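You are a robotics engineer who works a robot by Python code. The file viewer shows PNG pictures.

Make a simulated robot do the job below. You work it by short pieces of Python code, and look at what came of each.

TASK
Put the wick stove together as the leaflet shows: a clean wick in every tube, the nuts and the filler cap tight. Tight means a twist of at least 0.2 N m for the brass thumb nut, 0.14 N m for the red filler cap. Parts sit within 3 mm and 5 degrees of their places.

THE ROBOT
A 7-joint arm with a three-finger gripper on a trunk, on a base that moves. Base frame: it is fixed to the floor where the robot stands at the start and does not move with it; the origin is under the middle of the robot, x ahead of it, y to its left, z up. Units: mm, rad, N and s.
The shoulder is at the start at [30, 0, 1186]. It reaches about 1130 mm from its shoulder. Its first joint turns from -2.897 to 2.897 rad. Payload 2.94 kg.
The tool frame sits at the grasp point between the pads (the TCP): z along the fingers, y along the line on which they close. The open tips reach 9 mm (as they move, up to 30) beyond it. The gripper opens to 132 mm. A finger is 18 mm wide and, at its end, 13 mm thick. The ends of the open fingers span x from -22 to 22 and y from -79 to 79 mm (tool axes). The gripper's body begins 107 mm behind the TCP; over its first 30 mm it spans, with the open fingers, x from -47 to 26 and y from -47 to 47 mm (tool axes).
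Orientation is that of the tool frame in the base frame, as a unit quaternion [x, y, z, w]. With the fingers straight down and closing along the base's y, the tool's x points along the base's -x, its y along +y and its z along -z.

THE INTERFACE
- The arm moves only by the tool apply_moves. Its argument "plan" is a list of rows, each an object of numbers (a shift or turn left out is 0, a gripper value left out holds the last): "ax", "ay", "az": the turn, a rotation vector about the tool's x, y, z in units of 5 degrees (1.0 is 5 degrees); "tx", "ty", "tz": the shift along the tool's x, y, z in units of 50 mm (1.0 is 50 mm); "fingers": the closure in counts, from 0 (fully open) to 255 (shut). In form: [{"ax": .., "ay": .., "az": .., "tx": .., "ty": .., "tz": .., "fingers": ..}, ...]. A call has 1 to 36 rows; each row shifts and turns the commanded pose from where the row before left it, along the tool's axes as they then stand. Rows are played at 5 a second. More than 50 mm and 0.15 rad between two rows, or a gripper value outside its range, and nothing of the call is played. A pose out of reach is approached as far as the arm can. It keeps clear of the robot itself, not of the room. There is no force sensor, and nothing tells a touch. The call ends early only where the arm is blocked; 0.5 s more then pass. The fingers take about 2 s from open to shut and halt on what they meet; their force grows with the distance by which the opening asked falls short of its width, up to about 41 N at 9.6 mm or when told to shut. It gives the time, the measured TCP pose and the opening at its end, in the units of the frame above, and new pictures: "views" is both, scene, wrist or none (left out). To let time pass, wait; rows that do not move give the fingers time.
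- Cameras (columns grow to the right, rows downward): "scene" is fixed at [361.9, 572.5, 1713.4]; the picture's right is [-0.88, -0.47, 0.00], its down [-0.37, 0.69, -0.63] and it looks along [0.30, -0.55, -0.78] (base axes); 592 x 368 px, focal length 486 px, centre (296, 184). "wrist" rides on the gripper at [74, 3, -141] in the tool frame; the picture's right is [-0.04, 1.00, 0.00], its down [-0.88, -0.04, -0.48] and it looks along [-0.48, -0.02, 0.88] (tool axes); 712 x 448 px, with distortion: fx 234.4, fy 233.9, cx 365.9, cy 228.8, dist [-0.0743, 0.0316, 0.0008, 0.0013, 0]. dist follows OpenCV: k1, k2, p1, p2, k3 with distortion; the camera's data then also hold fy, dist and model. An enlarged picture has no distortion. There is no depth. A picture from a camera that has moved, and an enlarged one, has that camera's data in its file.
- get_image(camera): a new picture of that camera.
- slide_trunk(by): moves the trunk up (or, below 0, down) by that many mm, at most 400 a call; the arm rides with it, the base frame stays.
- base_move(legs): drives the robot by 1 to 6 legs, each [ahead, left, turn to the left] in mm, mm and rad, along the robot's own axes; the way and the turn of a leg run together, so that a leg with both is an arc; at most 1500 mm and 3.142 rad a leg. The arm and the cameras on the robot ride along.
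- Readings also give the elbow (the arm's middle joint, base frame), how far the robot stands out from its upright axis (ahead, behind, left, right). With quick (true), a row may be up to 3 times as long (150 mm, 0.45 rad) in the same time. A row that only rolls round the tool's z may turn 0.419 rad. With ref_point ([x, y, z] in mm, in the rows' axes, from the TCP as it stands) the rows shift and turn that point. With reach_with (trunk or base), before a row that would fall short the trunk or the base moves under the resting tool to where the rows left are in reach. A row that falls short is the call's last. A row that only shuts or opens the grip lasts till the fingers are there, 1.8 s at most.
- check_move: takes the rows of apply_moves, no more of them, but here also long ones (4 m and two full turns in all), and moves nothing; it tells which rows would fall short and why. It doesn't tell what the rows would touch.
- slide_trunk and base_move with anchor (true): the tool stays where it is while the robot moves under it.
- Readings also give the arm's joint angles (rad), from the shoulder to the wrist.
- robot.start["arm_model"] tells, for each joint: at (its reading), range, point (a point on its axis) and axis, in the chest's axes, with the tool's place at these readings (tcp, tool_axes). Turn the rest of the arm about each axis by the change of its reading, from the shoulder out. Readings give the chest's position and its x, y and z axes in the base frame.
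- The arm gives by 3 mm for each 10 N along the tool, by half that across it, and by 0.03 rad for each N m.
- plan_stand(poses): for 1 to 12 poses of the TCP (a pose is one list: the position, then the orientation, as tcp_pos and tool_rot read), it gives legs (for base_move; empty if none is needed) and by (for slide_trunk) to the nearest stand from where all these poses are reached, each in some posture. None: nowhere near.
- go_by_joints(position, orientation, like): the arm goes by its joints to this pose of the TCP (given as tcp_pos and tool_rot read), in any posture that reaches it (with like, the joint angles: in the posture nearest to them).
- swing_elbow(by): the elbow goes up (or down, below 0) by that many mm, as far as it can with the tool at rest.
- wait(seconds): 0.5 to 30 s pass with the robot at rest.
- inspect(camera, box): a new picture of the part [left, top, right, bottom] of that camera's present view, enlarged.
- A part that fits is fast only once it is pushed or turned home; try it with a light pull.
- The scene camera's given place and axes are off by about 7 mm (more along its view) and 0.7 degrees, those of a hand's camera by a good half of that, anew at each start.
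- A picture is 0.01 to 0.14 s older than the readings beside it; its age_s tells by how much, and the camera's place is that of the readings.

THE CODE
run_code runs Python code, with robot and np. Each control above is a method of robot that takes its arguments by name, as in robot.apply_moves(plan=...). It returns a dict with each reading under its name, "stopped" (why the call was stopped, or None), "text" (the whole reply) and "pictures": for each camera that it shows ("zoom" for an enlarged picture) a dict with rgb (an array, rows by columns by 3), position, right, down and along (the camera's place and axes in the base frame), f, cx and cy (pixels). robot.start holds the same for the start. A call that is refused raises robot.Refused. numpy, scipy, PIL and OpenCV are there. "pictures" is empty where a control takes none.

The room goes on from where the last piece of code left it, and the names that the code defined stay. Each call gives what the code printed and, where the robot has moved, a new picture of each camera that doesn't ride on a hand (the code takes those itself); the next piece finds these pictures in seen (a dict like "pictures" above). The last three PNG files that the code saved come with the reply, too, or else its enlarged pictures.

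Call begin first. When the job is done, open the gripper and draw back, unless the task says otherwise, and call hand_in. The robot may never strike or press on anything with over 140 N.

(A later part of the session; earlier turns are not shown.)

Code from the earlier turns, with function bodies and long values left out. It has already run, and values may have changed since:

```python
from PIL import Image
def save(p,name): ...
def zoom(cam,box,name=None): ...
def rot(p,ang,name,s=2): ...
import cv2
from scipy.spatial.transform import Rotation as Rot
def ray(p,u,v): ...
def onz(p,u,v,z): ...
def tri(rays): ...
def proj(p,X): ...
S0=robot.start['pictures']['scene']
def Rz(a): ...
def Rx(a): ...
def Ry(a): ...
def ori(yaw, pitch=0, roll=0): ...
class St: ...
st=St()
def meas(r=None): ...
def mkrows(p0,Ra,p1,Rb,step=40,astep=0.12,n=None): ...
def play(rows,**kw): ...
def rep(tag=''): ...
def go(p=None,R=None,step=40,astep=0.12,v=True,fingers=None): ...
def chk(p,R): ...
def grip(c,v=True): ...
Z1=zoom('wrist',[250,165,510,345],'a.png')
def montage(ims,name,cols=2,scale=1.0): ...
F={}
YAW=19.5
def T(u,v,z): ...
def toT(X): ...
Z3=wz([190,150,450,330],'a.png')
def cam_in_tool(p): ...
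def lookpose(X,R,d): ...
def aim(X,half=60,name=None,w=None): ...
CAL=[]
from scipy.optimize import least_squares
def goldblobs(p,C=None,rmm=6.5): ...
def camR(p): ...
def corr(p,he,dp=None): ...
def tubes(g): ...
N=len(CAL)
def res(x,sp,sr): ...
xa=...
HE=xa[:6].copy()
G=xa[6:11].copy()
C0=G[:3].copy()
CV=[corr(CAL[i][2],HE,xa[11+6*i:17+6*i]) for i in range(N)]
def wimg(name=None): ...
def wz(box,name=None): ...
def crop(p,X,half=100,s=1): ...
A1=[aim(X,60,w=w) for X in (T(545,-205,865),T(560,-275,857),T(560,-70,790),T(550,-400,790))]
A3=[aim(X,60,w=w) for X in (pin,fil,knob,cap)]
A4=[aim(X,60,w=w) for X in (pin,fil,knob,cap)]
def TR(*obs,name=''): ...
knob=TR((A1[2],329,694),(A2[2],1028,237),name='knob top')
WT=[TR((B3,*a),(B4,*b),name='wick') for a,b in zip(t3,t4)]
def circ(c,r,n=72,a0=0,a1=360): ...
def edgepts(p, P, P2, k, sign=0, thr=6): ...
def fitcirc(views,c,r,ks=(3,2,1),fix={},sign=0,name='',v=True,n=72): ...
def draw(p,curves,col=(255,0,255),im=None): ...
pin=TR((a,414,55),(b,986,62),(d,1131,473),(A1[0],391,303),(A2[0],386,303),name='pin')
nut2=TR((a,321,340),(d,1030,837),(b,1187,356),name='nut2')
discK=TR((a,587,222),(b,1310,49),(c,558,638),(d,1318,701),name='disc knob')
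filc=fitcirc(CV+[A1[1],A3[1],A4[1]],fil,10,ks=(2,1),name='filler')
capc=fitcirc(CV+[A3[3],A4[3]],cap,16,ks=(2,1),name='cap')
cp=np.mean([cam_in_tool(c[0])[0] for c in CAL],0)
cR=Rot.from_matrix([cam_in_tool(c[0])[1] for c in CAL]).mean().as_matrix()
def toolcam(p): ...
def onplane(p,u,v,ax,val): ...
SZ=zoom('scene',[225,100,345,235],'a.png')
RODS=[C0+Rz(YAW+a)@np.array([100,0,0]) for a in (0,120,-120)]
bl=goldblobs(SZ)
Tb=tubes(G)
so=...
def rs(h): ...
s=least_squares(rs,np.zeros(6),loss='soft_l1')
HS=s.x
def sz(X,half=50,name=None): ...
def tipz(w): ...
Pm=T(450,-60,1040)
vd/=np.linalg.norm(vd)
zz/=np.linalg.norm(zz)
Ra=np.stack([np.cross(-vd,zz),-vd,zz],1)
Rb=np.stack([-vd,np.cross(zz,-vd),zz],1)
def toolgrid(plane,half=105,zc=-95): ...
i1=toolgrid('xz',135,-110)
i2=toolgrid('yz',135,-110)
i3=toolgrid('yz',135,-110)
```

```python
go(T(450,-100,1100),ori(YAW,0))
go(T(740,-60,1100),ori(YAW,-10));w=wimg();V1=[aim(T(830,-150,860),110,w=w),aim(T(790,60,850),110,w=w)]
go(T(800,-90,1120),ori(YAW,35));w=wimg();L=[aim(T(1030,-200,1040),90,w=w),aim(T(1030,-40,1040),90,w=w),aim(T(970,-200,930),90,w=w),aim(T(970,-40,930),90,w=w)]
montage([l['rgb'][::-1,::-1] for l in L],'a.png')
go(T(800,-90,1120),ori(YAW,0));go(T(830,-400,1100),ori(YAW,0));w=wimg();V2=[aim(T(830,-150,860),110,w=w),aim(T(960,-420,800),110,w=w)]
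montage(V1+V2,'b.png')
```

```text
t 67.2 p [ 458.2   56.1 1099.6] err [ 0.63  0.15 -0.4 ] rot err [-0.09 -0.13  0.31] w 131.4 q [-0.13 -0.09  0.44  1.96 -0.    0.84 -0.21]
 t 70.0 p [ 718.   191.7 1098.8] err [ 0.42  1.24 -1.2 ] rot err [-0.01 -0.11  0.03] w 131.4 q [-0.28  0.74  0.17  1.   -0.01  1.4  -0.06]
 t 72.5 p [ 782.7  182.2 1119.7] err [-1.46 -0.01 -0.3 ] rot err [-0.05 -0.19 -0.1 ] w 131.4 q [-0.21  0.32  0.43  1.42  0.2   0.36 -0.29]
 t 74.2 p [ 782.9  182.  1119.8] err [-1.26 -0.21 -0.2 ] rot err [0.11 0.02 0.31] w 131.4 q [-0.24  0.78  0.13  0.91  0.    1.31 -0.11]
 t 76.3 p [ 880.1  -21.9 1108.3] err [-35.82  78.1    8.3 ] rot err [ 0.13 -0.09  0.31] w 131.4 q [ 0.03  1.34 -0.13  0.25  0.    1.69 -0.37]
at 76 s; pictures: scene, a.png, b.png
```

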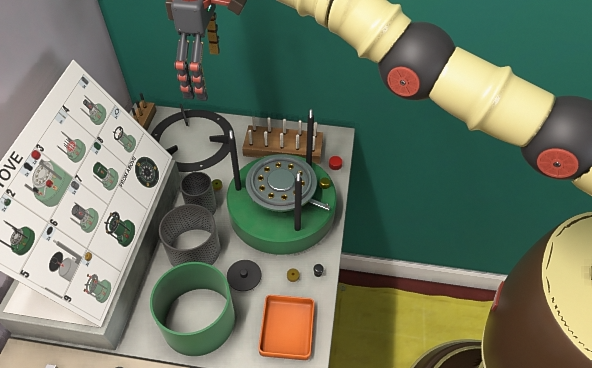

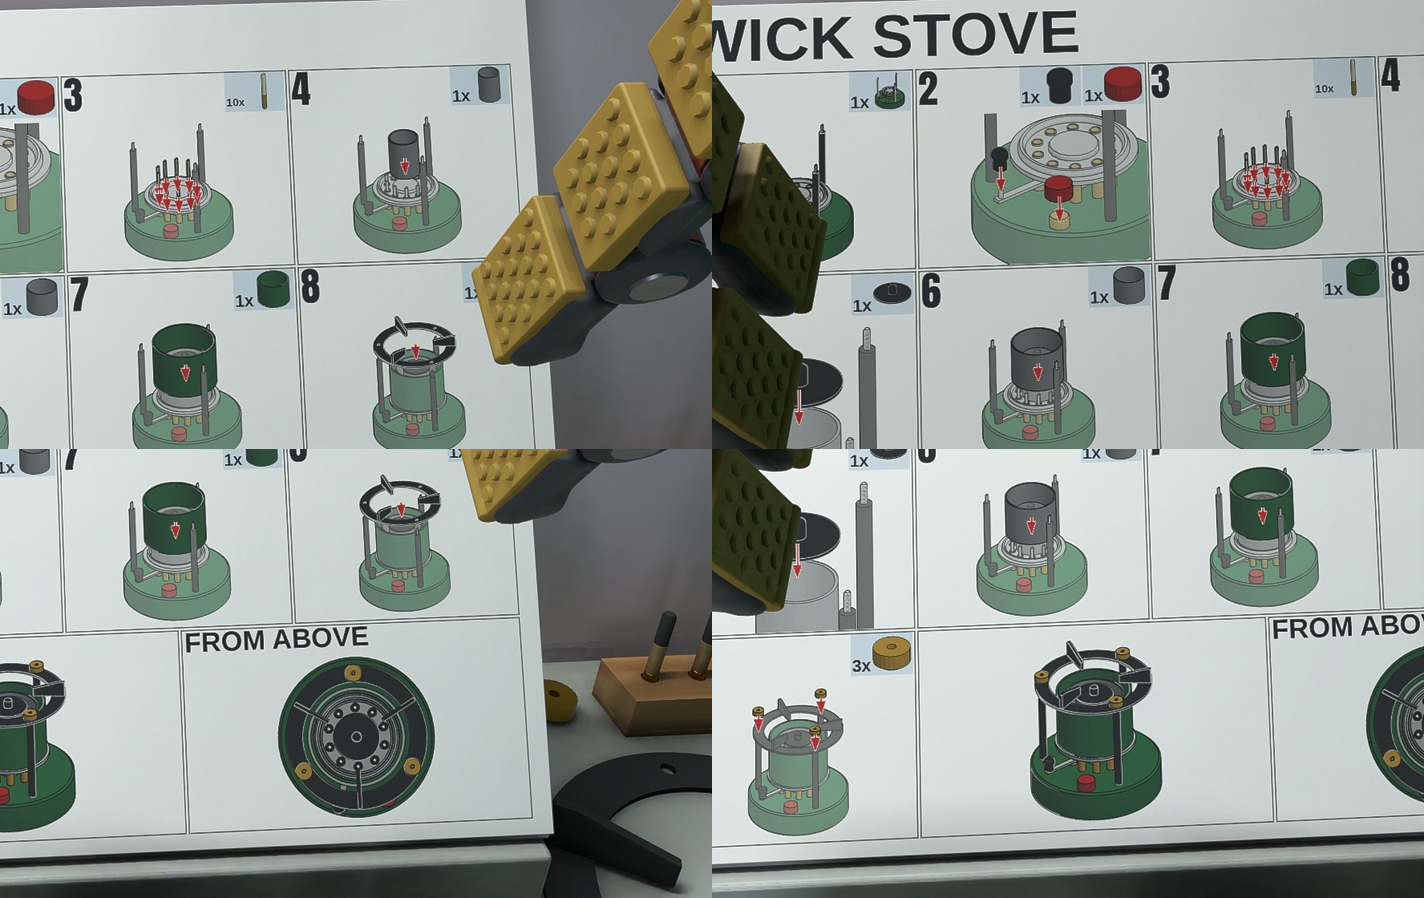

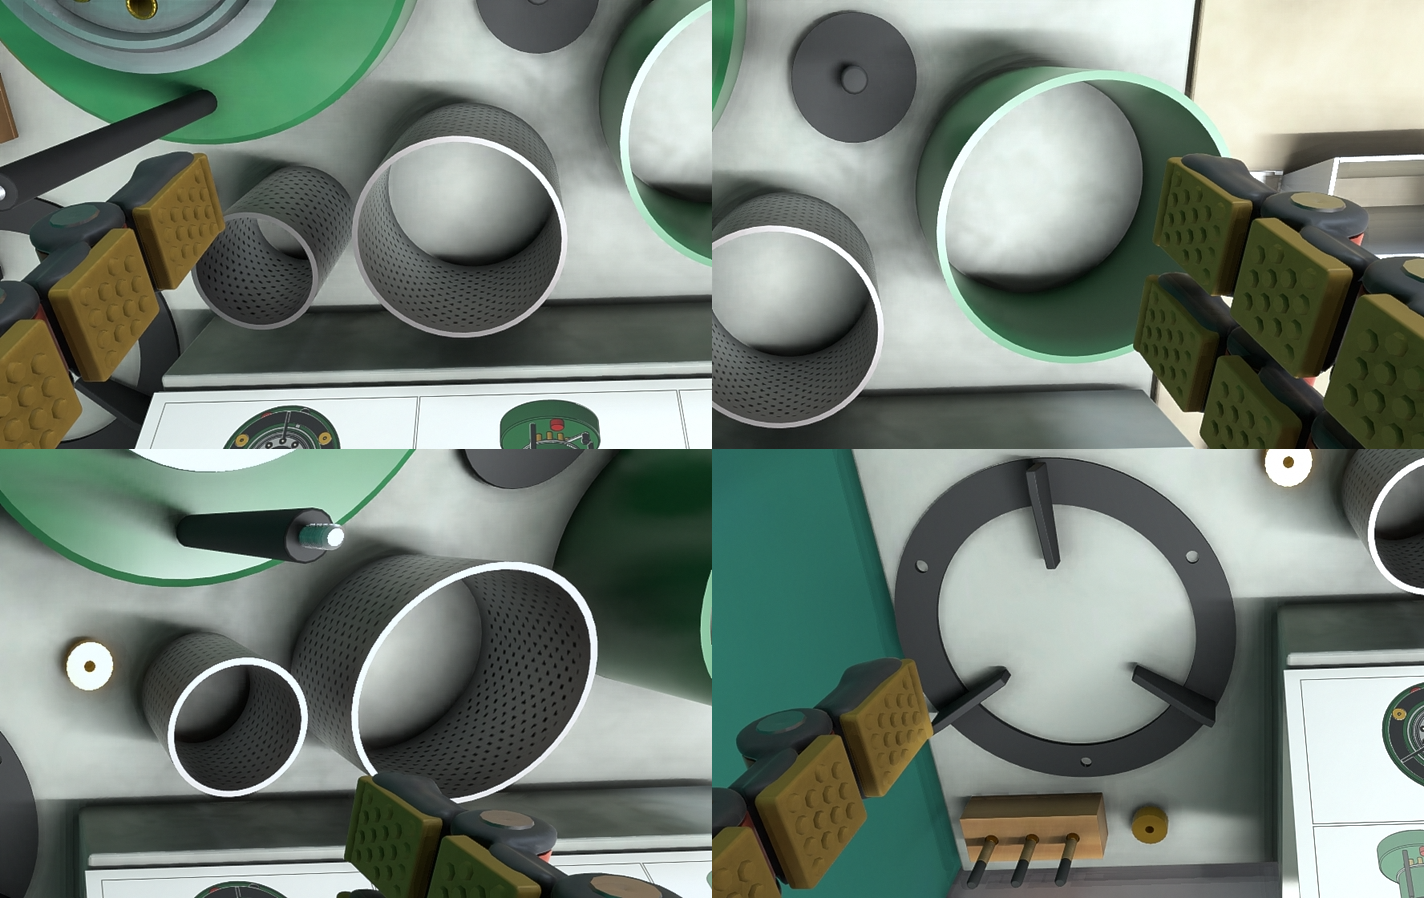

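```python
print(st.last['text'][:400])
st.p,st.R=meas();st.R=ori(YAW)
def go(p=None,R=None,step=40,astep=0.12,v=True,fingers=None,check=True):
    p=st.p if p is None else np.array(p,float);R=st.R if R is None else R
    rows=mkrows(st.p,st.R,p,R,step,astep)
    if check and (np.linalg.norm(p-st.p)>15 or len(rows)>1):
        t=robot.check_move(plan=rows if len(rows)<=36 else mkrows(st.p,st.R,p,R,n=30))['text']
        if 'every row is in reach' not in t: raise RuntimeError(t)
    if fingers is not None: rows[0]['fingers']=fingers
    r=play(rows);st.p=p.copy();st.R=R.copy()
    if np.linalg.norm(meas()[0]-p)>12: rep('FAR');print(r['text'][:300]);st.p,st.R=meas();raise RuntimeError('fell short')
    if v: rep()
    return r
go(T(700,-250,1100));go(T(500,-150,1100))
allv=CV+V1+V2+[corr(Z1,HE),corr(Z3,HE)]
inn=fitcirc(allv,T(848,-207,875),33,name='inner o',sign=-1,ks=(2,1.2,1));fitcirc(allv,inn[:3],30,name='inner i',sign=1,ks=(1.5,1))
out=fitcirc(allv,T(834,-94.5,874),58,name='outer o',sign=-1,ks=(2,1.2,1));fitcirc(allv,out[:3],55,name='outer i',sign=1,ks=(1.5,1))
for z in (880,890,900):
    P=np.array([onz(V1[1],u-712,v,z) for u,v in[(937,225),(1100,71),(1075,362),(1228,150),(985,130),(975,320)]]);s=np.linalg.lstsq(np.c_[2*P[:,:2],np.ones(6)],(P[:,:2]**2).sum(1),rcond=None)[0]
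    P2=np.array([onz(corr(Z3,HE),u,v,z) for u,v in[(573,315),(640,266),(650,386),(700,283),(590,360),(705,370)]]);s2=np.linalg.lstsq(np.c_[2*P2[:,:2],np.ones(6)],(P2[:,:2]**2).sum(1),rcond=None)[0]
    print(z,toT([*s[:2],0]),np.sqrt(s[2]+s[:2]@s[:2]),toT([*s2[:2],0]),np.sqrt(s2[2]+s2[:2]@s2[:2]))
RH=[onz(V2[1],u-712,v-449,784) for u,v in[(922,566),(1192,556),(1086,762)]];print([toT(x) for x in RH],toT(np.mean(RH,0)),np.linalg.norm(RH[0]-RH[1]))
nut3=onz(V2[1],1149-712,829-449,797);print(toT(nut3))
for u,v in[(853,449),(895,610),(962,868),(1275,868),(1262,598),(962,797),(1103,794)]: print(toT(onz(V2[1],u-712,v-449,780)))
```

```text
time_s: 76.3
tcp_pos: [880.1, -21.9, 1108.3]
tool_rot: [-0.172, 0.985, 0.001, 0.001]
gripper_width: 131.4
joint angles: [0.026, 1.337, -0.133, 0.246, 0.003, 1.686, -0.372]
elbow: [471.4, -13.1, 1287.4]
out of reach, approached as far as the arm can: row 6 (row 6: the arm is stretched; short by 9.0 mm and 0.0 rad)
joints allow a turn about the tool's z of: [3.316, -2.618]
trunk travel left (down, u
 t 78.2 p [ 740.4    0.5 1097.1] err [-2.9  2.5 -2.9] rot err [ 0.15 -0.21  0.31] w 131.4 q [ 0.    0.56  0.27  1.17  0.    1.14 -0.35]
 t 80.0 p [ 518.    23.7 1097.9] err [-3.39 -1.81 -2.1 ] rot err [ 0.15 -0.21  0.31] w 131.4 q [-0.05  0.01  0.46  1.79  0.    0.87 -0.3 ]
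inner o [ 849.58 -209.42  876.73] r 35.07 med 0.22 801
inner i [ 848.98 -209.23  877.2 ] r 31.38 med 0.19 428
outer o [835.33 -95.5  876.51] r 58.13 med 0.24 782
outer i [835.23 -95.55 876.58] r 54.91 med 0.23 825
880 [783.07  65.8    0.  ] 74.19199064315474 [789.86  67.32   0.  ] 75.47890778024534
890 [780.65  62.44   0.  ] 72.15070238391033 [782.98  63.98   0.  ] 73.95242315470857
900 [778.24  59.08   0.  ] 70.10941412466903 [776.09  60.64   0.  ] 72.42593852917697
[array([ 886.73, -511.25,  784.  ]), array([ 886.6 , -337.83,  784.  ]), array([1038.12, -424.91,  784.  ])] [ 937.15 -424.66  784.  ] 173.42149744691181
[1091.32 -381.68  797.  ]
[ 815.1  -537.53  780.  ]
[ 917.01 -538.    780.  ]
[1137.83 -539.27  780.  ]
[1147.11 -285.54  780.  ]
[ 917.64 -293.43  780.  ]
[1068.56 -524.76  780.  ]
[1069.75 -416.56  780.  ]
at 80 s; pictures: scene
```

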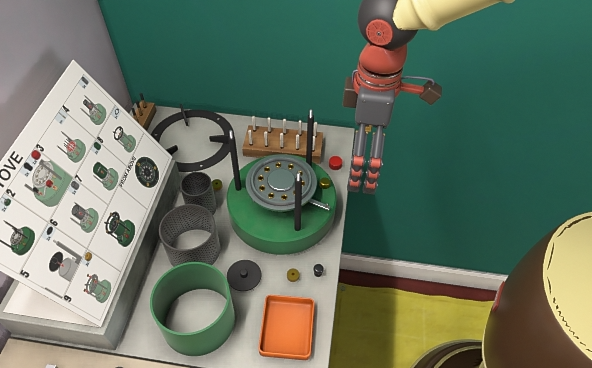

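```python
def boxpts(x0,x1,y0,y1,z0,z1,s=4):
    xs=np.linspace(x0,x1,int(np.ceil(abs(x1-x0)/s))+1);ys=np.linspace(y0,y1,int(np.ceil(abs(y1-y0)/s))+1);zs=np.linspace(z0,z1,int(np.ceil(abs(z1-z0)/s))+1)
    I,J,K=np.meshgrid(range(len(xs)),range(len(ys)),range(len(zs)),indexing='ij')
    m=(I==0)|(J==0)|(K==0)|(I==len(xs)-1)|(J==len(ys)-1)|(K==len(zs)-1)
    return np.c_[xs[I[m]],ys[J[m]],zs[K[m]]]
_body=np.vstack([boxpts(-27,27,-47,47,-175,-110,6),boxpts(-48,-27,-25,25,-157,-119,6),boxpts(62,94,-13,18,-183,-141,6),boxpts(27,62,-6,10,-183,-155,6)]+[np.c_[r*np.cos(np.linspace(0,6.28,36)),r*np.sin(np.linspace(0,6.28,36)),np.full(36,z)] for z,r in [(z,38) for z in range(-175,-235,-8)]+[(z,50) for z in range(-235,-320,-8)]])
_gc={}
def gpts(w):
    w=round(w)
    if w in _gc: return _gc[w]
    tz=tipz(w);h=w/2;P=[]
    for sg,xr in[(1,(4,22.5)),(1,(-22.5,-4)),(-1,(-9.5,9.5))]:
        Q=[boxpts(*xr,h,h+13,tz-22,tz,3),boxpts(*xr,h,h+18,tz-82,tz-22,3)]
        for dz in(29,55,82):
            a=np.linspace(0,6.28,14);Q+=[np.c_[np.full(14,x),h+13.5+7.3*np.cos(a),tz-dz+7.3*np.sin(a)] for x in np.linspace(xr[0]-1.5,xr[1]+1.5,6)]
        for f in np.linspace(0,1,12):
            y=(h+13.5)*(1-f)+34*f;z=(tz-82)*(1-f)-114*f;Q.append(boxpts(*xr,y-9,y+7,z-2,z+2,5))
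        Q=np.vstack(Q);Q[:,1]*=sg;P.append(Q)
    _gc[w]=np.vstack(P+[_body]);return _gc[w]
def cyl(c,r,z0,z1,ri=None):
    c=np.array(c[:2])
    def f(P):
        rr=np.linalg.norm(P[:,:2]-c,axis=1);a=rr-r if ri is None else np.maximum(rr-r,ri-rr);b=np.maximum(z0-P[:,2],P[:,2]-z1)
        return np.minimum(np.maximum(a,b),0)+np.hypot(np.maximum(a,0),np.maximum(b,0))
    return f
def box(c,half,R):
    def f(P):
        q=np.abs((P-c)@R)-half;return np.minimum(q.max(1),0)+np.linalg.norm(np.maximum(q,0),axis=1)
    return f
def tbox(u0,u1,v0,v1,z0,z1,da=0): return box(T((u0+u1)/2,(v0+v1)/2,(z0+z1)/2),np.array([u1-u0,v1-v0,z1-z0])/2,Rz(YAW+da))
ENV=dict(table=tbox(500,1150,-545,900,700,780),wall=tbox(-200,1600,-700,-537,0,2500),backwall=tbox(1137,1400,-700,900,0,2500),tank=cyl(C0,125,780,847),burner=cyl(C0,78.5,885,895),ridge=cyl(C0,62,885,902,59),boss=cyl(C0,30,885,900),tubes=cyl(C0,54,847,890),
 lever=box((C0+pin)/2*[1,1,0]+[0,0,866],np.array([62,5,2.5]),Rz(np.degrees(np.arctan2(*(pin-C0)[1::-1])))),pin=cyl(pin,3,866,880),filler=cyl(filc,12,847,861),
 cap=cyl(capc,17.5,780,800),knob=cyl(knob,11,780,806),nut1=cyl(T(606.2,-63.7,0),14,780,797),nut2=cyl(nut2,14,780,797),nut3=cyl(nut3,14,780,797),block=tbox(592,794,-475,-390,780,810,1.65),
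 disc=cyl(discK,37,780,786),discknob=cyl(discK,8,780,800),inner=cyl(inn,35,780,877,31),outer=cyl(out,58.2,780,877,55),shield=cyl(T(779,60,0),73,780,897,68),
 ring=cyl(np.mean(RH,0),113,780,815,45),tray=tbox(535,655,-10,115,780,805),oldwicks=tbox(1065,1120,-530,-415,780,862),leafbase=tbox(912,1150,-295,160,780,862),
 leaf=box(T(1005,-70,994),np.array([8,220,160]),Rz(YAW+1.65)@Ry(29.5)))
for i,r_ in enumerate(RODS): ENV['rod%d'%i]=cyl(r_,7.5,847,1015);ENV['stud%d'%i]=cyl(r_,3.5,1015,1034)
for i,w_ in enumerate(WT): ENV['wick%d'%i]=cyl(w_,3.5,810,861)
def clear(p,R,w,skip=(),n=3):
    P=gpts(w)@R.T+p;d=sorted([(round(float(f(P).min()),1),k) for k,f in ENV.items() if k not in skip]);return d[:n]
def pathclear(p,R,w,skip=(),p0=None,Ra=None):
    p0=st.p if p0 is None else p0;Ra=st.R if Ra is None else Ra;rv=Rot.from_matrix(Ra.T@R).as_rotvec();n=int(max(np.linalg.norm(p-p0)/8,np.linalg.norm(rv)/0.08))+2
    return min(clear(p0+(p-p0)*f,Ra@Rot.from_rotvec(rv*f).as_matrix(),w,skip,1)[0] for f in np.linspace(0,1,n))
def mv(p=None,R=None,skip=(),m=3,**kw):
    p=st.p if p is None else np.array(p,float);R=st.R if R is None else R
    c=pathclear(p,R,st.last['gripper_width'],skip)
    if c[0]<m: raise RuntimeError('clearance %s'%(c,))
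    return go(p,R,**kw)
def campose(w):
    r=w['raw'];R=camR(r)@cR.T;return r['position']-R@cp,R
grip(200)
mv(T(620,-233,1100));mv(T(640,-233,945))
LOG=[]
for d in [(0,0,0),(1,0,0),(1,0,0),(1,0,0),(0,1,0),(0,1,0),(0,1,0),(0,0,1),(0,0,1),(-1,-1,-1),(-1,-1,-1)]:
    go(st.p+d,v=False);w=wimg();z=aim(C0,95,w=w);LOG.append((st.p.copy(),meas()[0],campose(w),z))
    print(meas()[0]-st.p,campose(w)[0]-st.p,np.degrees(Rot.from_matrix(campose(w)[1]@st.R.T).as_rotvec()))
save(z,'a.png')
```

```text
grip 200 w 28.4
 t 83.0 p [ 657.8  -10.8 1094.6] err [-4.41  1.88 -5.4 ] rot err [0.07 0.25 0.31] w 28.4 q [ 0.02  0.34  0.36  1.41  0.    1.03 -0.37]
 t 84.8 p [681.3  -6.2 940.2] err [ 0.23 -0.2  -4.8 ] rot err [-0.02  0.11  0.31] w 28.4 q [ 0.01  0.53  0.46  1.35  0.    0.8  -0.36]
[-1.17  2.1  -4.4 ] [-0.59  2.1  -3.84] [-0.02  0.1   0.24]
[-2.17  2.1  -4.4 ] [-1.51  2.11 -3.95] [-0.03  0.1   0.25]
[-0.87  0.9  -3.6 ] [-1.27 -0.02 -2.75] [-0.    0.03  0.34]
[-1.87  0.9  -3.5 ] [-2.34 -0.02 -2.63] [-0.    0.02  0.34]
[-1.77  0.2  -3.7 ] [-2.76  1.41 -3.07] [0.03 0.22 0.38]
[-0.27  0.5  -3.4 ] [-0.4   0.18 -3.6 ] [0.07 0.09 0.28]
[-1.37 -0.5  -3.3 ] [-1.66  0.77 -2.75] [0.1  0.14 0.37]
[-1.57  0.2  -3.1 ] [-2.63  0.75 -2.92] [0.06 0.03 0.28]
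[-1.67  0.1  -4.1 ] [-2.72  0.66 -3.96] [0.06 0.06 0.28]
[-0.87 -0.4  -4.3 ] [-1.48  0.79 -2.89] [0.03 0.16 0.36]
[-0.87  0.4  -3.6 ] [-0.85  1.91 -2.03] [-0.07  0.08  0.25]
at 90 s; pictures: scene, a.png
```

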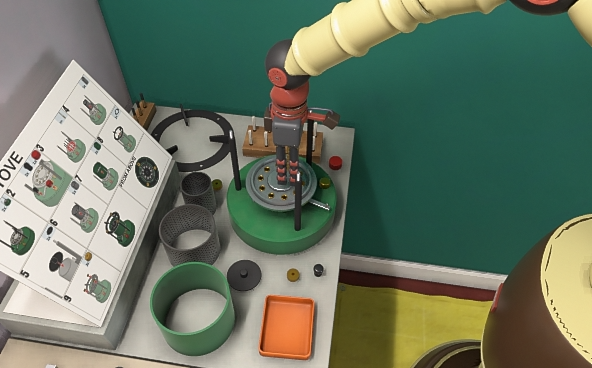

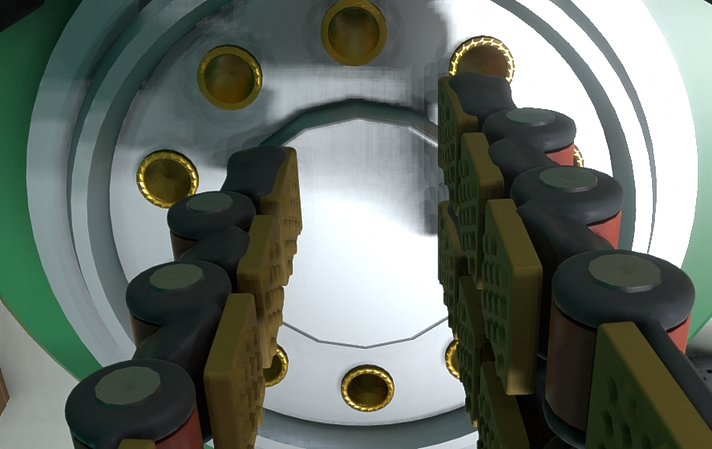

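```python
def fitpose(p,circles,ks=(2.5,1.2,0.7),sp=0.8,sr=0.1,occ=None,n=48,v=False):
    x=np.zeros(6)
    for k in ks:
        q=corr(p,np.zeros(6),x);PP=[];E=[];NN=[]
        for c,r,sg in circles:
            if (np.array(c)-q['position'])@q['along']<40: continue
            nn=n if r<20 else 3*n
            P=circ(c,r,nn);kk=max(2,k*q['f']/np.linalg.norm(np.array(c)-q['position']))
            e,nr,ok=edgepts(q,P,circ(c,r+1,nn),kk,sg)
            if occ is not None:
                ij=np.clip(np.round(e).astype(int),0,[occ.shape[1]-1,occ.shape[0]-1]);ok&=~occ[ij[:,1],ij[:,0]]
            PP.append(P[ok]);E.append(e[ok]);NN.append(nr[ok])
        PP=np.vstack(PP);E=np.vstack(E);NN=np.vstack(NN);sc=np.linalg.norm(PP-q['position'],axis=1)/q['f']
        def f(y):
            r=((proj(corr(p,np.zeros(6),y),PP)-E)*NN).sum(1)*sc/0.2
            return np.r_[np.sign(r)*np.sqrt(np.log1p(r*r))*0.5,y[:3]/sp,y[3:]/sr]
        s=least_squares(f,x);x=s.x
    if v: print('fit',x,len(PP),np.median(abs(s.fun[:-6])))
    return corr(p,np.zeros(6),x),x
def occmask(p,w=None,grow=5):
    w=st.last['gripper_width'] if w is None else w
    tc=toolcam(p['raw']);P=gpts(w);P=P[(P-tc['position'])@tc['along']>15];P=P[P[:,2]>-125];uv=proj(tc,P);d=np.linalg.norm(P-tc['position'],axis=1)
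    m=np.zeros(p['rgb'].shape[:2],np.uint8)
    for (u,v),dd in zip(uv,d):
        if -50<u<760 and -50<v<500: cv2.circle(m,(int(u),int(v)),int(p['f']*2.3/dd+grow),1,-1)
    return m>0
print(fitcirc([corr(CAL[i][1],HE,xa[11+6*i:17+6*i]) for i in range(N)],tubes(G)[5],7.1,sign=1,ks=(1,.6)))
BC=[(t,7.0,1) for t in tubes(G)]+[([*C0[:2],893.75],78.23,0)]
for cmd,m_,cpz,z in LOG:
    q,x=fitpose(z,BC,occ=occmask(z));t=q['position']-camR(q)@camR(toolcam(z['raw'])).T@toolcam(z['raw'])['position']
    print(cmd-LOG[0][0],'true-cmd',t-cmd,'true-tcp',t-m_,'true-cam',t-cpz[0],x[3:])
im=draw(q,[circ(c,r) for c,r,_ in BC]);im[occmask(z)]//=2;Image.fromarray(im).save('a.png')
```

```text
[ 613.72 -233.47  895.11] r 7.15 med 0.1 1094
[656.46 -15.22 895.11   7.15]
[0. 0. 0.] true-cmd [-0.09  1.2  -3.96] true-tcp [ 1.08 -0.9   0.44] true-cam [ 0.51 -0.91 -0.12] [-0.02 -0.01  0.02]
[1. 0. 0.] true-cmd [-1.2   1.38 -4.08] true-tcp [ 0.97 -0.72  0.32] true-cam [ 0.31 -0.73 -0.13] [-0.02  0.02  0.01]
[2. 0. 0.] true-cmd [-0.73  1.07 -3.41] true-tcp [0.14 0.17 0.19] true-cam [ 0.54  1.09 -0.66] [ 0.07 -0.03 -0.01]
[3. 0. 0.] true-cmd [-1.76  0.81 -3.34] true-tcp [ 0.11 -0.09  0.16] true-cam [ 0.58  0.83 -0.71] [ 0.06 -0.04 -0.01]
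[3. 1. 0.] true-cmd [-1.12  1.14 -3.44] true-tcp [0.64 0.94 0.26] true-cam [ 1.63 -0.27 -0.36] [-0.05 -0.03 -0.06]
[3. 2. 0.] true-cmd [-0.91 -0.01 -3.86] true-tcp [-0.65 -0.51 -0.46] true-cam [-0.51 -0.19 -0.26] [0.   0.02 0.01]
[3. 3. 0.] true-cmd [-1.28 -0.19 -3.51] true-tcp [ 0.09  0.32 -0.21] true-cam [ 0.38 -0.96 -0.77] [-0.04  0.   -0.06]
[3. 3. 1.] true-cmd [-1.35  0.1  -3.19] true-tcp [ 0.22 -0.1  -0.09] true-cam [ 1.29 -0.65 -0.27] [-0.   -0.06 -0.  ]
[3. 3. 2.] true-cmd [-1.38  0.07 -4.13] true-tcp [ 0.28 -0.02 -0.03] true-cam [ 1.34 -0.58 -0.17] [-0.01 -0.04 -0.  ]
[2. 2. 1.] true-cmd [-0.67  0.62 -3.21] true-tcp [0.2  1.02 1.09] true-cam [ 0.81 -0.16 -0.32] [ 0.   -0.02 -0.04]
[1. 1. 0.] true-cmd [-0.81  0.93 -3.26] true-tcp [0.06 0.53 0.34] true-cam [ 0.05 -0.98 -1.23] [-0.03  0.03  0.01]
at 90 s; pictures: a.png
```

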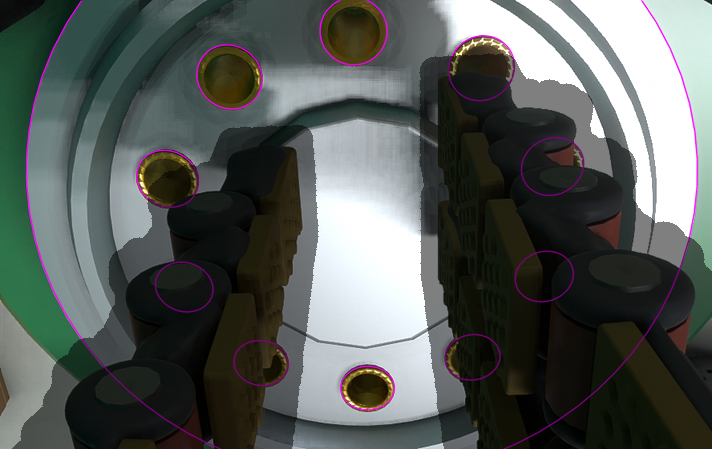

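```python
st.p=st.p+np.array([-1,0.6,-3.5])
def _avg(p):
    p['tool']=meas();R=camR(p)@cR.T;t=p['position']-R@cp;q=corr(p,HE,np.r_[0.55*(p['tool'][0]-t),0,0,0]);q['raw']=p;return q
def wimg(name=None):
    p=robot.get_image(camera='wrist')['pictures']['wrist']
    if name: save(p,name)
    return _avg(p)
def wz(box,name=None): return _avg(zoom('wrist',np.round(box),name))
TC=toolcam(F[180]);TCp=TC['position'];TCR=camR(TC)
def tpose(q):
    R=camR(q)@TCR.T;return q['position']-R@TCp,R
def intool(q):
    r=dict(q);r['position']=TCp;r['right'],r['down'],r['along']=TCR.T;return r
def cnt(w): return int(np.clip(round(np.interp(w,[0,12.9,18.1,28.6,38.8,54,80,131.6],[255,230,220,200,180,150,100,0])),0,255))
mv(T(640,-233,1100));
knobc=T(554.2,-81,805.5);Rk=ori(YAW-18)
mv(T(545,-81,1100),Rk);grip(cnt(44));mv(knobc*[1,1,0]+[0,0,865],Rk)
z=aim(knobc,60);x=fitcirc([z],knobc-[0,0,4.5],11,fix={2:801.5},ks=(1.5,1),sign=1,name='knob')
Image.fromarray(draw(z,[circ(x,x[3]),circ(knobc*[1,1,0]+[0,0,780],8.5)])).save('a.png')
```

```text
t 91.0 p [ 680.4   -5.1 1100.9] err [-0.67  0.9   0.9 ] rot err [0.   0.   0.31] w 28.4 q [ 0.01  0.39  0.34  1.34  0.    1.06 -0.36]
 t 93.2 p [ 538.9  103.3 1101.3] err [-1.88 -2.27  1.3 ] rot err [ 0.12 -0.23  0.33] w 28.4 q [-0.2   0.07  0.45  1.7   0.    0.92  0.17]
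grip 170 w 44.2
 t 95.9 p [547.  107.9 866.2] err [-2.45 -0.74  1.2 ] rot err [ 0.   -0.11  0.33] w 44.2 q [-0.2   0.37  0.65  1.63  0.    0.49  0.17]
knob [554.99 -81.24 801.5 ] r 11.38 med 0.12 98
at 96 s; pictures: scene, a.png
```

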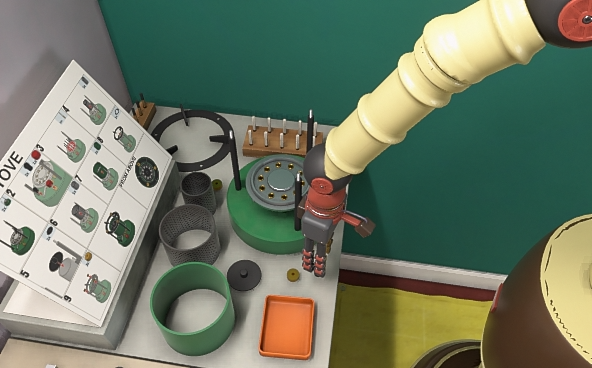

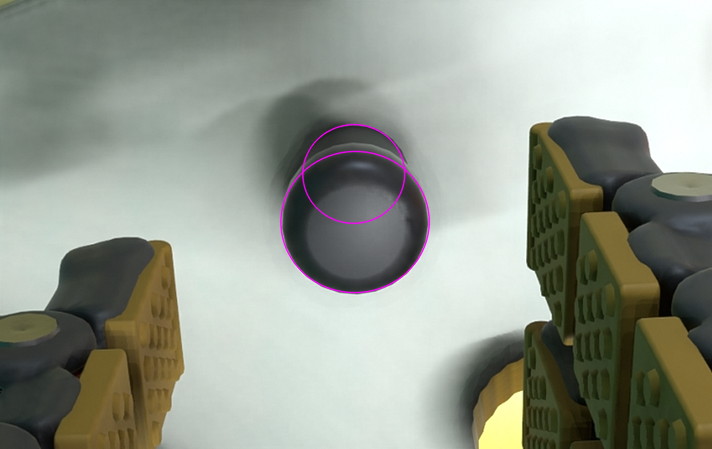

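```python
def settle(target,tol=0.7,n=4,v=True,est=None):
    target=np.array(target,float)
    for i in range(n):
        t=est() if est else tpose(wimg())[0];e=target-t
        if np.linalg.norm(e)<tol or i==n-1: break
        assert np.linalg.norm(e)<8,e
        go(st.p+e*0.85,v=False)
    if v: print('settled',i,'err',-e)
    return t
tg=T(554.5,-81.1,814.5)
mv(tg+[0,0,10],skip=('knob',));settle(tg+[0,0,10]);mv(st.p-[0,0,10],skip=('knob',),step=10);settle(tg)
z0=aim(knobc,60)
grip(cnt(21));grip(255);robot.wait(seconds=0.5)
z1=aim(knobc,60);mv(st.p+[0,0,50],skip=('knob',),step=20);del ENV['knob']
z2=wz([310,160,430,236]);montage([z0,z1,z2],'a.png',cols=3,scale=0.75)
```

```text
t 96.8 p [548.1 108.2 824.3] err [-1.67 -0.45 -0.2 ] rot err [ 0.   -0.11  0.33] w 44.2 q [-0.2   0.44  0.68  1.59  0.    0.43  0.17]
settled 3 err [ 0.62 -0.71  0.77]
 t 99.0 p [551.6 107.1 815.4] err [ 0.46 -1.42 -0.09] rot err [ 0.   -0.11  0.33] w 44.2 q [-0.2   0.46  0.68  1.57  0.    0.42  0.17]
settled 1 err [ 0.19  0.22 -0.58]
grip 214 w 21.4
grip 255 w 21.0
 t 103.7 p [551.2 107.8 864.1] err [ 1.49 -1.7  -0.88] rot err [-0.11 -0.    0.33] w 21.0 q [-0.2   0.38  0.65  1.62 -0.    0.5   0.17]
at 104 s; pictures: scene, a.png
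```

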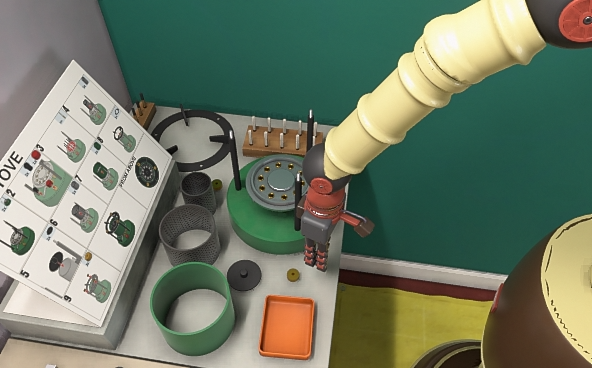

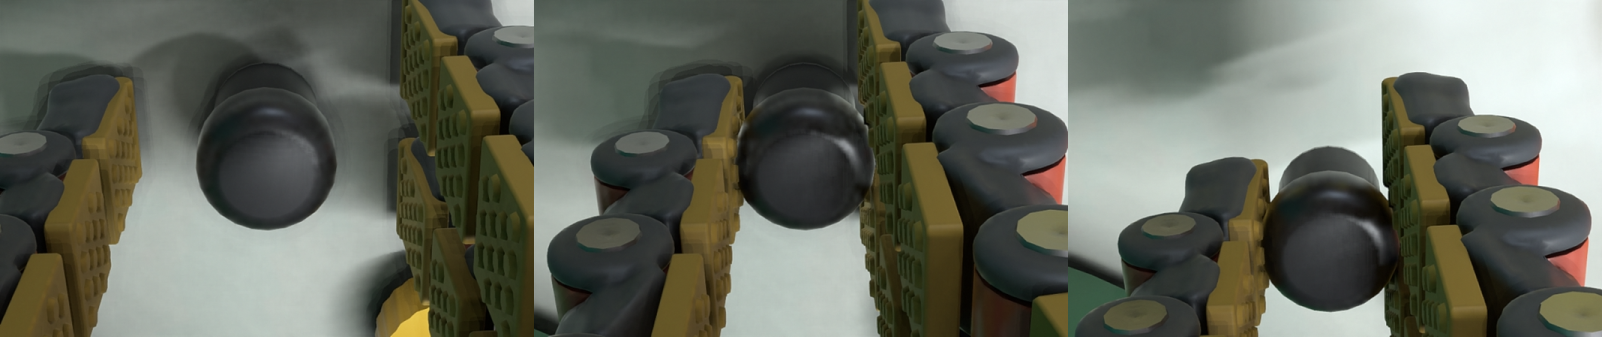

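```python
def fit_tool(p,c,r,ks=(1.5,1,0.6),sign=0,a=(0,360),fixr=True,n=72):
    q=intool(p);x=np.array([c[0],c[1],r],float)
    ang=np.linspace(0,360,n,endpoint=False);sel=np.zeros(n,bool)
    for lo,hi in (a if isinstance(a,list) else [a]): sel|=((ang-lo)%360)<=(hi-lo)
    for k in ks:
        cc=[x[0],x[1],c[2]];e,nr,ok=edgepts(q,circ(cc,x[2],n),circ(cc,x[2]+1,n),k*q['f']/np.linalg.norm(np.array(cc)-TCp),sign);ok&=sel
        sc=np.linalg.norm(np.array(cc)-TCp)/q['f']
        x=least_squares(lambda y:np.r_[(((proj(q,circ([y[0],y[1],c[2]],y[2],n))-e)*nr).sum(1)*sc)[ok],[(y[2]-r)*(3 if fixr else 0)]*20],x,loss='cauchy',f_scale=0.2).x
    return np.array([x[0],x[1],c[2]]),x[2]
kb,_=fit_tool(z2,[0,1,12.5],11.3,a=[(110,250)],sign=1);ks_,_=fit_tool(z2,[0,1,34],8.5,a=(-65,65),sign=1);print(kb,ks_)
im0=draw(intool(z2),[circ(kb,11.3),circ(ks_,8.5)])
pinc=T(553.9,-198.8,879.5)
mv(T(530,-90,930));mv(T(530,-198,930));koff=np.array([ks_[0],ks_[1],34])
tg=pinc+[0,0,9]-Rk@koff;mv(tg);settle(tg)
z3=wz([305,140,435,222]);montage([im0,draw(z3,[circ(pinc-[0,0,1.5],3),circ(pinc-[0,0,11.5],3)])],'a.png')
```

```text
[-1.29  0.46 12.5 ] [-0.09  0.41 34.  ]
 t 104.7 p [529.2  92.7 929.9] err [-0.44  0.62 -0.1 ] rot err [-0.11 -0.    0.33] w 21.0 q [-0.18  0.23  0.62  1.72 -0.    0.58  0.15]
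 t 106.5 p [564.7  -9.3 930. ] err [-0.99  0.43  0.  ] rot err [-0.11 -0.    0.33] w 21.0 q [ 0.02  0.28  0.6   1.65 -0.    0.61 -0.05]
 t 107.1 p [589.5  -2.8 923.6] err [1.09 0.11 1.1 ] rot err [-0.11 -0.    0.33] w 21.0 q [ 0.    0.34  0.58  1.58 -0.    0.63 -0.04]
settled 3 err [-0.15 -0.82 -1.2 ]
at 109 s; pictures: scene, a.png
```

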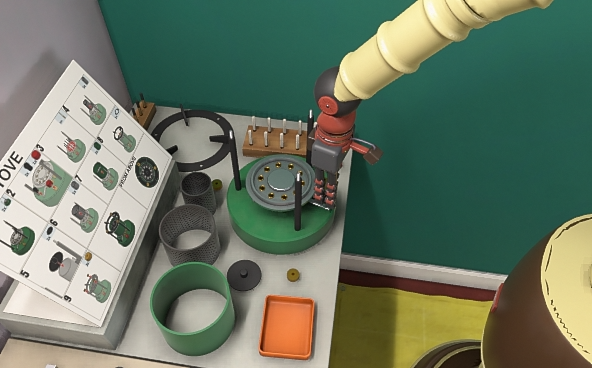

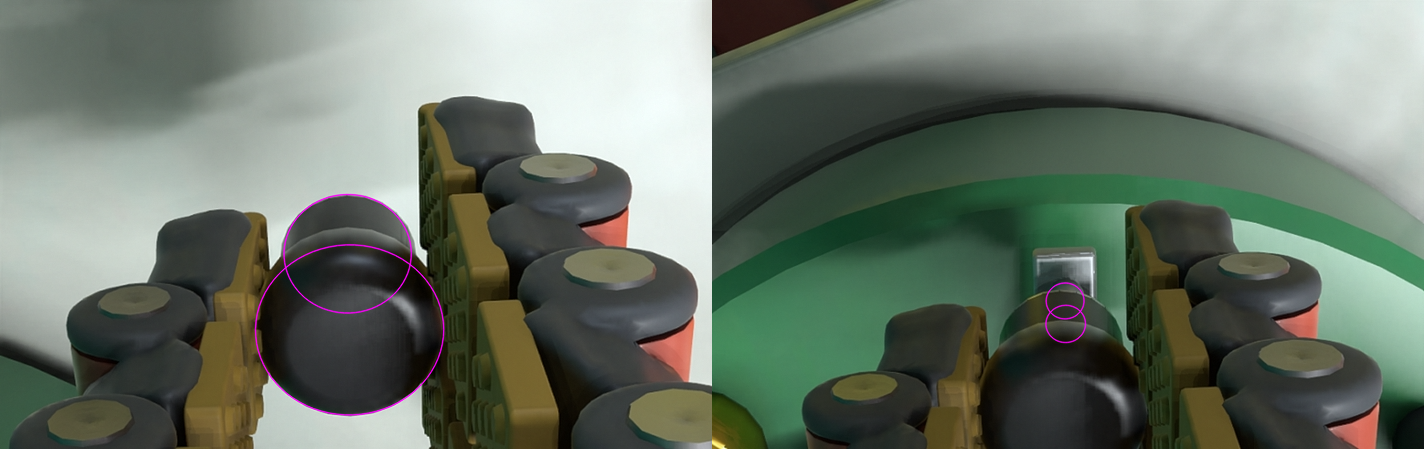

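```python
BC=[(t,7.1,1) for t in tubes(G)]+[([*C0[:2],893.75],78.23,0),([*C0[:2],846.97],121.19,0)]
def ppose(circles=None,box=(200,130,530,338),v=False):
    z=wz(box);q,x=fitpose(z,BC if circles is None else circles,occ=occmask(z),sp=0.5,sr=0.1,ks=(2,1.2,0.8),v=v);st.q=q;return tpose(q)
def tip(off):
    t,R=ppose();return t+R@off
e=settle(pinc+[0,0,4],est=lambda:tip(koff),tol=0.5,n=6) if np.linalg.norm(tip(koff)-pinc-[0,0,4])<8 else None
for i in range(7):
    k=tip(koff);e=(pinc-k)*[1,1,0];go(st.p+[0,0,-2.5]+(e*0.6 if i<2 else 0),v=False);k=tip(koff);print(i,k-pinc,'give',k-Rk@koff-st.p)
    if (k-Rk@koff-st.p)[2]>3.5: break
z3=wz([305,140,435,222]);s3=sz(pinc,40);montage([z3,s3],'a.png')
```

```text
settled 5 err [ 0.4   0.18 -0.37]
0 [-0.9   0.6   0.74] give [-0.58  0.25 -0.34]
1 [-0.57 -0.69 -2.02] give [-0.77 -0.68 -0.6 ]
2 [-0.32 -0.7  -3.4 ] give [-0.53 -0.69  0.52]
3 [-0.5   0.03 -7.52] give [-0.7   0.03 -1.1 ]
4 [-0.53  0.16 -9.5 ] give [-0.74  0.16 -0.58]
5 [ -0.42  -0.06 -11.73] give [-0.62 -0.05 -0.32]
6 [ -0.44  -0.11 -13.66] give [-0.65 -0.1   0.25]
at 115 s; pictures: scene, a.png
```

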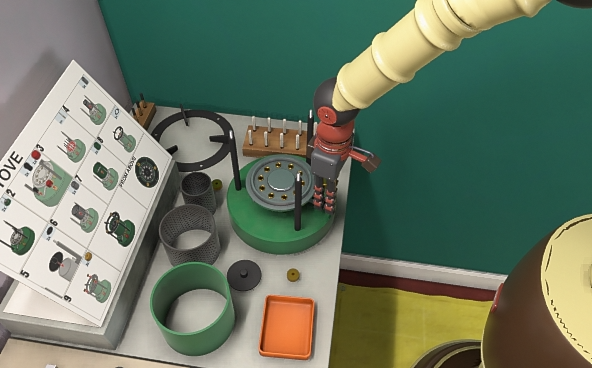

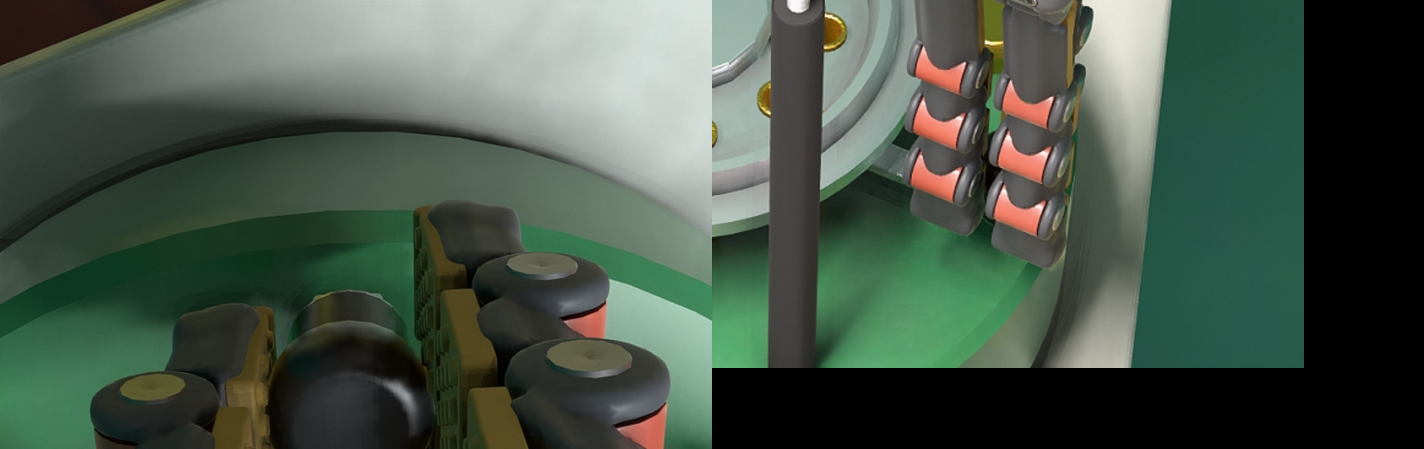

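```python
for i in range(5):
    go(st.p+[0,0,-1.8],v=False);k=tip(koff);g=k-Rk@koff-st.p;print(i,k-pinc,'give',g)
    if g[2]>5.5: break
z3=wz([310,160,430,236]);print(fit_tool(z3,kb,11.3,a=[(110,250)],sign=1))
go(st.p+[0,0,g[2]],v=False);k=tip(koff);print(k-pinc,k-Rk@koff-st.p)
for i in range(2):
    go(st.p+[0,0,1.2],v=False);k=tip(koff);g=k-Rk@koff-st.p;print('pull',i,k-pinc,'give',g)
z4=wz([310,160,430,236]);print(fit_tool(z4,kb,11.3,a=[(110,250)],sign=1));montage([z3,z4],'a.png',scale=.7)
```

```text
0 [ -0.52  -0.1  -13.51] give [-0.72 -0.09  2.21]
1 [ -0.53  -0.09 -13.48] give [-0.73 -0.08  4.04]
2 [ -0.53  -0.1  -13.49] give [-0.73 -0.09  5.83]
(array([-1.14,  0.41, 12.5 ]), np.float64(11.29860445227415))
[ -0.54  -0.11 -13.44] [-0.74 -0.1   0.05]
pull 0 [ -0.54  -0.1  -13.46] give [-0.74 -0.09 -1.17]
pull 1 [ -0.51  -0.13 -13.48] give [-0.72 -0.12 -2.39]
(array([-1.17,  0.38, 12.5 ]), np.float64(11.298619697252086))
at 117 s; pictures: scene, a.png
```

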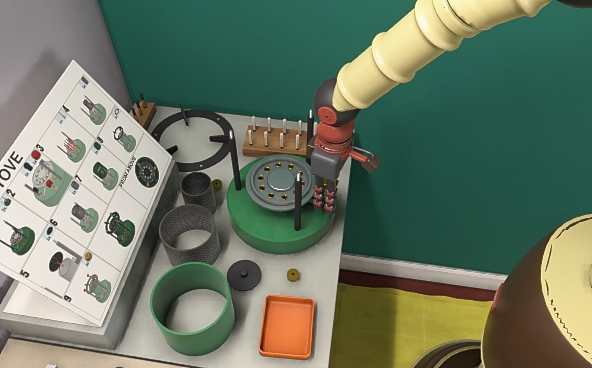

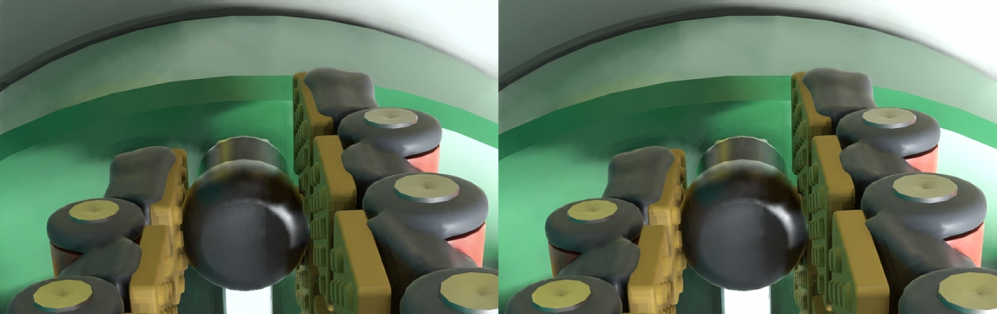

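```python
go(st.p-[0,0,2.2],v=False);grip(cnt(36));mv(st.p+[0,0,50],skip=('pin',),m=1)
ENV['knob']=cyl(pinc,11.5,866,892);z=aim(pinc,60);s3=sz(pinc,40)
montage([draw(z,[circ([*pinc[:2],887.5],11.3),circ([*pinc[:2],866],8.5)]),s3],'a.png',scale=.8)
# which tilt and stroke are free for screwing the cap?
fa=np.degrees(np.arctan2(*(C0-filc[:3])[1::-1]));print('heading to centre',fa-YAW)
def cappose(yaw,pit,c,ztip,w=33):
    R=ori(yaw,pit);return np.array([c[0],c[1],ztip])-R@[0,0,tipz(w)],R
for pit in (0,10,15,20,25,30):
    zt=849.5+22.5*np.sin(np.radians(pit))
    print(pit,round(zt,1),[(d,clear(*cappose(fa+d,pit,filc,zt),42,skip=('filler','tank'),n=1)[0]) for d in range(-60,61,15)])
```

```text
grip 185 w 35.7
 t 119.4 p [588.1  -3.4 951.3] err [-0.52 -0.48  1.09] rot err [-0.11 -0.12  0.33] w 35.7 q [ 0.01  0.3   0.56  1.6  -0.    0.68 -0.04]
heading to centre 23.856077168852515
0 849.5 [(-60, (-4.2, 'burner')), (-45, (-4.2, 'burner')), (-30, (-4.2, 'burner')), (-15, (-1.5, 'burner')), (0, (4.5, 'rod2')), (15, (8.5, 'rod2')), (30, (1.1, 'burner')), (45, (-4.2, 'burner')), (60, (-4.2, 'burner'))]
10 853.4 [(-60, (-4.9, 'burner')), (-45, (-4.9, 'burner')), (-30, (-4.5, 'burner')), (-15, (2.2, 'burner')), (0, (9.7, 'burner')), (15, (8.7, 'rod2')), (30, (5.6, 'burner')), (45, (-2.4, 'burner')), (60, (-5.7, 'rod2'))]
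15 855.3 [(-60, (-4.8, 'burner')), (-45, (-4.8, 'burner')), (-30, (-4.3, 'burner')), (-15, (4.0, 'burner')), (0, (11.3, 'burner')), (15, (13.6, 'rod2')), (30, (7.6, 'burner')), (45, (-1.1, 'burner')), (60, (-5.6, 'rod2'))]
20 857.2 [(-60, (-4.9, 'burner')), (-45, (-4.9, 'burner')), (-30, (-2.5, 'burner')), (-15, (6.1, 'burner')), (0, (12.4, 'burner')), (15, (14.2, 'rod2')), (30, (9.5, 'burner')), (45, (0.2, 'burner')), (60, (-5.6, 'rod2'))]
25 859.0 [(-60, (-4.8, 'burner')), (-45, (-4.8, 'burner')), (-30, (-0.4, 'burner')), (-15, (7.6, 'burner')), (0, (13.0, 'burner')), (15, (15.0, 'rod2')), (30, (11.3, 'burner')), (45, (1.7, 'burner')), (60, (-5.7, 'rod2'))]
30 860.8 [(-60, (-4.7, 'burner')), (-45, (-4.2, 'burner')), (-30, (1.3, 'burner')), (-15, (7.8, 'burner')), (0, (13.0, 'burner')), (15, (16.2, 'rod2')), (30, (13.0, 'rod2')), (45, (3.6, 'burner')), (60, (-3.9, 'burner'))]
at 119 s; pictures: scene, a.png
```

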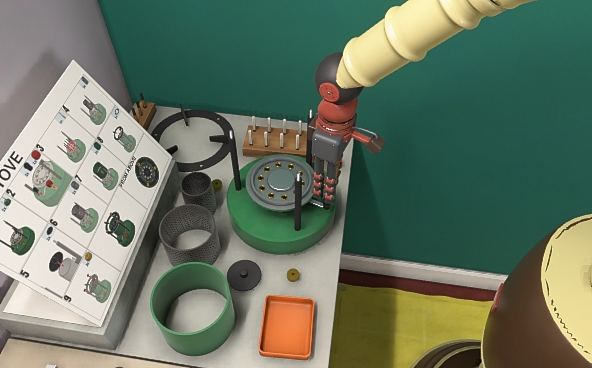

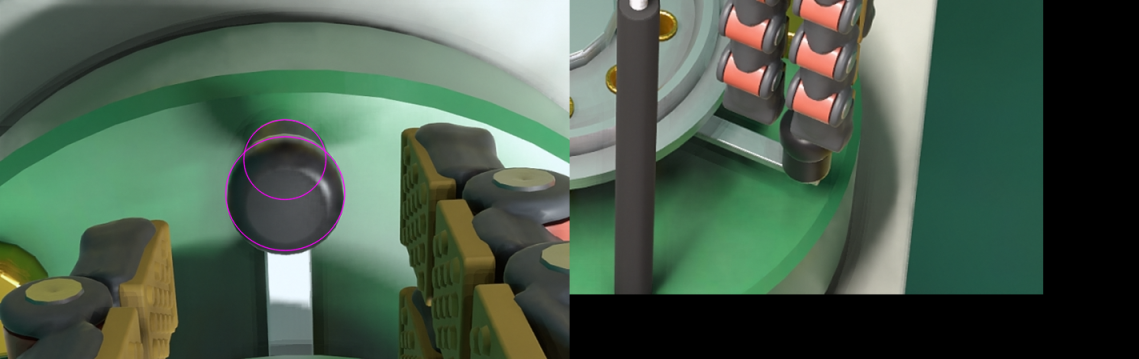

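```python
def gopath(poses,v=False,extra=None):
    rows=[];p,R=st.p,st.R
    for p1,R1 in poses:
        rows+=mkrows(p,R,np.array(p1,float),R1,step=48,astep=0.145);p,R=np.array(p1,float),R1
    r=play(rows);st.p=p.copy();st.R=R.copy()
    if np.linalg.norm(meas()[0]-p)>12: rep('FAR');print(r['text'][:400]);st.p,st.R=meas();raise RuntimeError('fell short')
    if v: rep()
def turn(c,ang,dz=0,per=7):
    n=int(np.ceil(abs(ang)/per));c=np.array([c[0],c[1],0.]);p0,Ra=st.p.copy(),st.R.copy()
    gopath([(c+Rz(ang*i/n)@(p0-c)+[0,0,dz*i/n],Rz(ang*i/n)@Ra) for i in range(1,n+1)])
PIT=17
def capgrasp(yaw,top,pit=PIT,depth=10,w=33):
    R=ori(yaw,pit);p=np.array(top)-[0,0,depth]-R@[0,0,tipz(w)];return p-R[:,0]*1.3,R
mv(T(480,-200,960));p,R=capgrasp(YAW+10,capc[:3]);mv(T(480,-390,930),R);grip(cnt(52));mv(p-R[:,2]*45)
z=aim(capc[:3],60);x=fitcirc([z,A3[3],A4[3]],capc[:3],16.3,ks=(1.5,1,.6),name='cap')
Image.fromarray(draw(z,[circ(x,x[3]),circ([*x[:2],780],17)])).save('a.png');print(clear(p,R,52))
```

```text
t 120.2 p [519.6 -30.4 959.8] err [ 0.37 -2.1  -0.2 ] rot err [ 0.   -0.11  0.33] w 35.7 q [ 0.06  0.14  0.61  1.77  0.    0.61 -0.09]
 t 122.4 p [ 578.6 -207.1  927.2] err [-4.05  0.3  -2.8 ] rot err [0.12 0.02 0.27] w 35.7 q [ 0.47  0.24  0.73  1.54  0.53  0.52 -1.44]
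grip 154 w 52.2
 t 124.4 p [ 629.  -199.3  860.8] err [-2.5   0.69 -0.59] rot err [0.06 0.24 0.28] w 52.2 q [ 0.42  0.44  0.73  1.38  0.55  0.47 -1.42]
cap [ 548.12 -395.85  800.62] r 16.67 med 0.17 159
[(3.2, 'table'), (8.5, 'cap'), (26.1, 'block')]
at 124 s; pictures: scene, a.png
```

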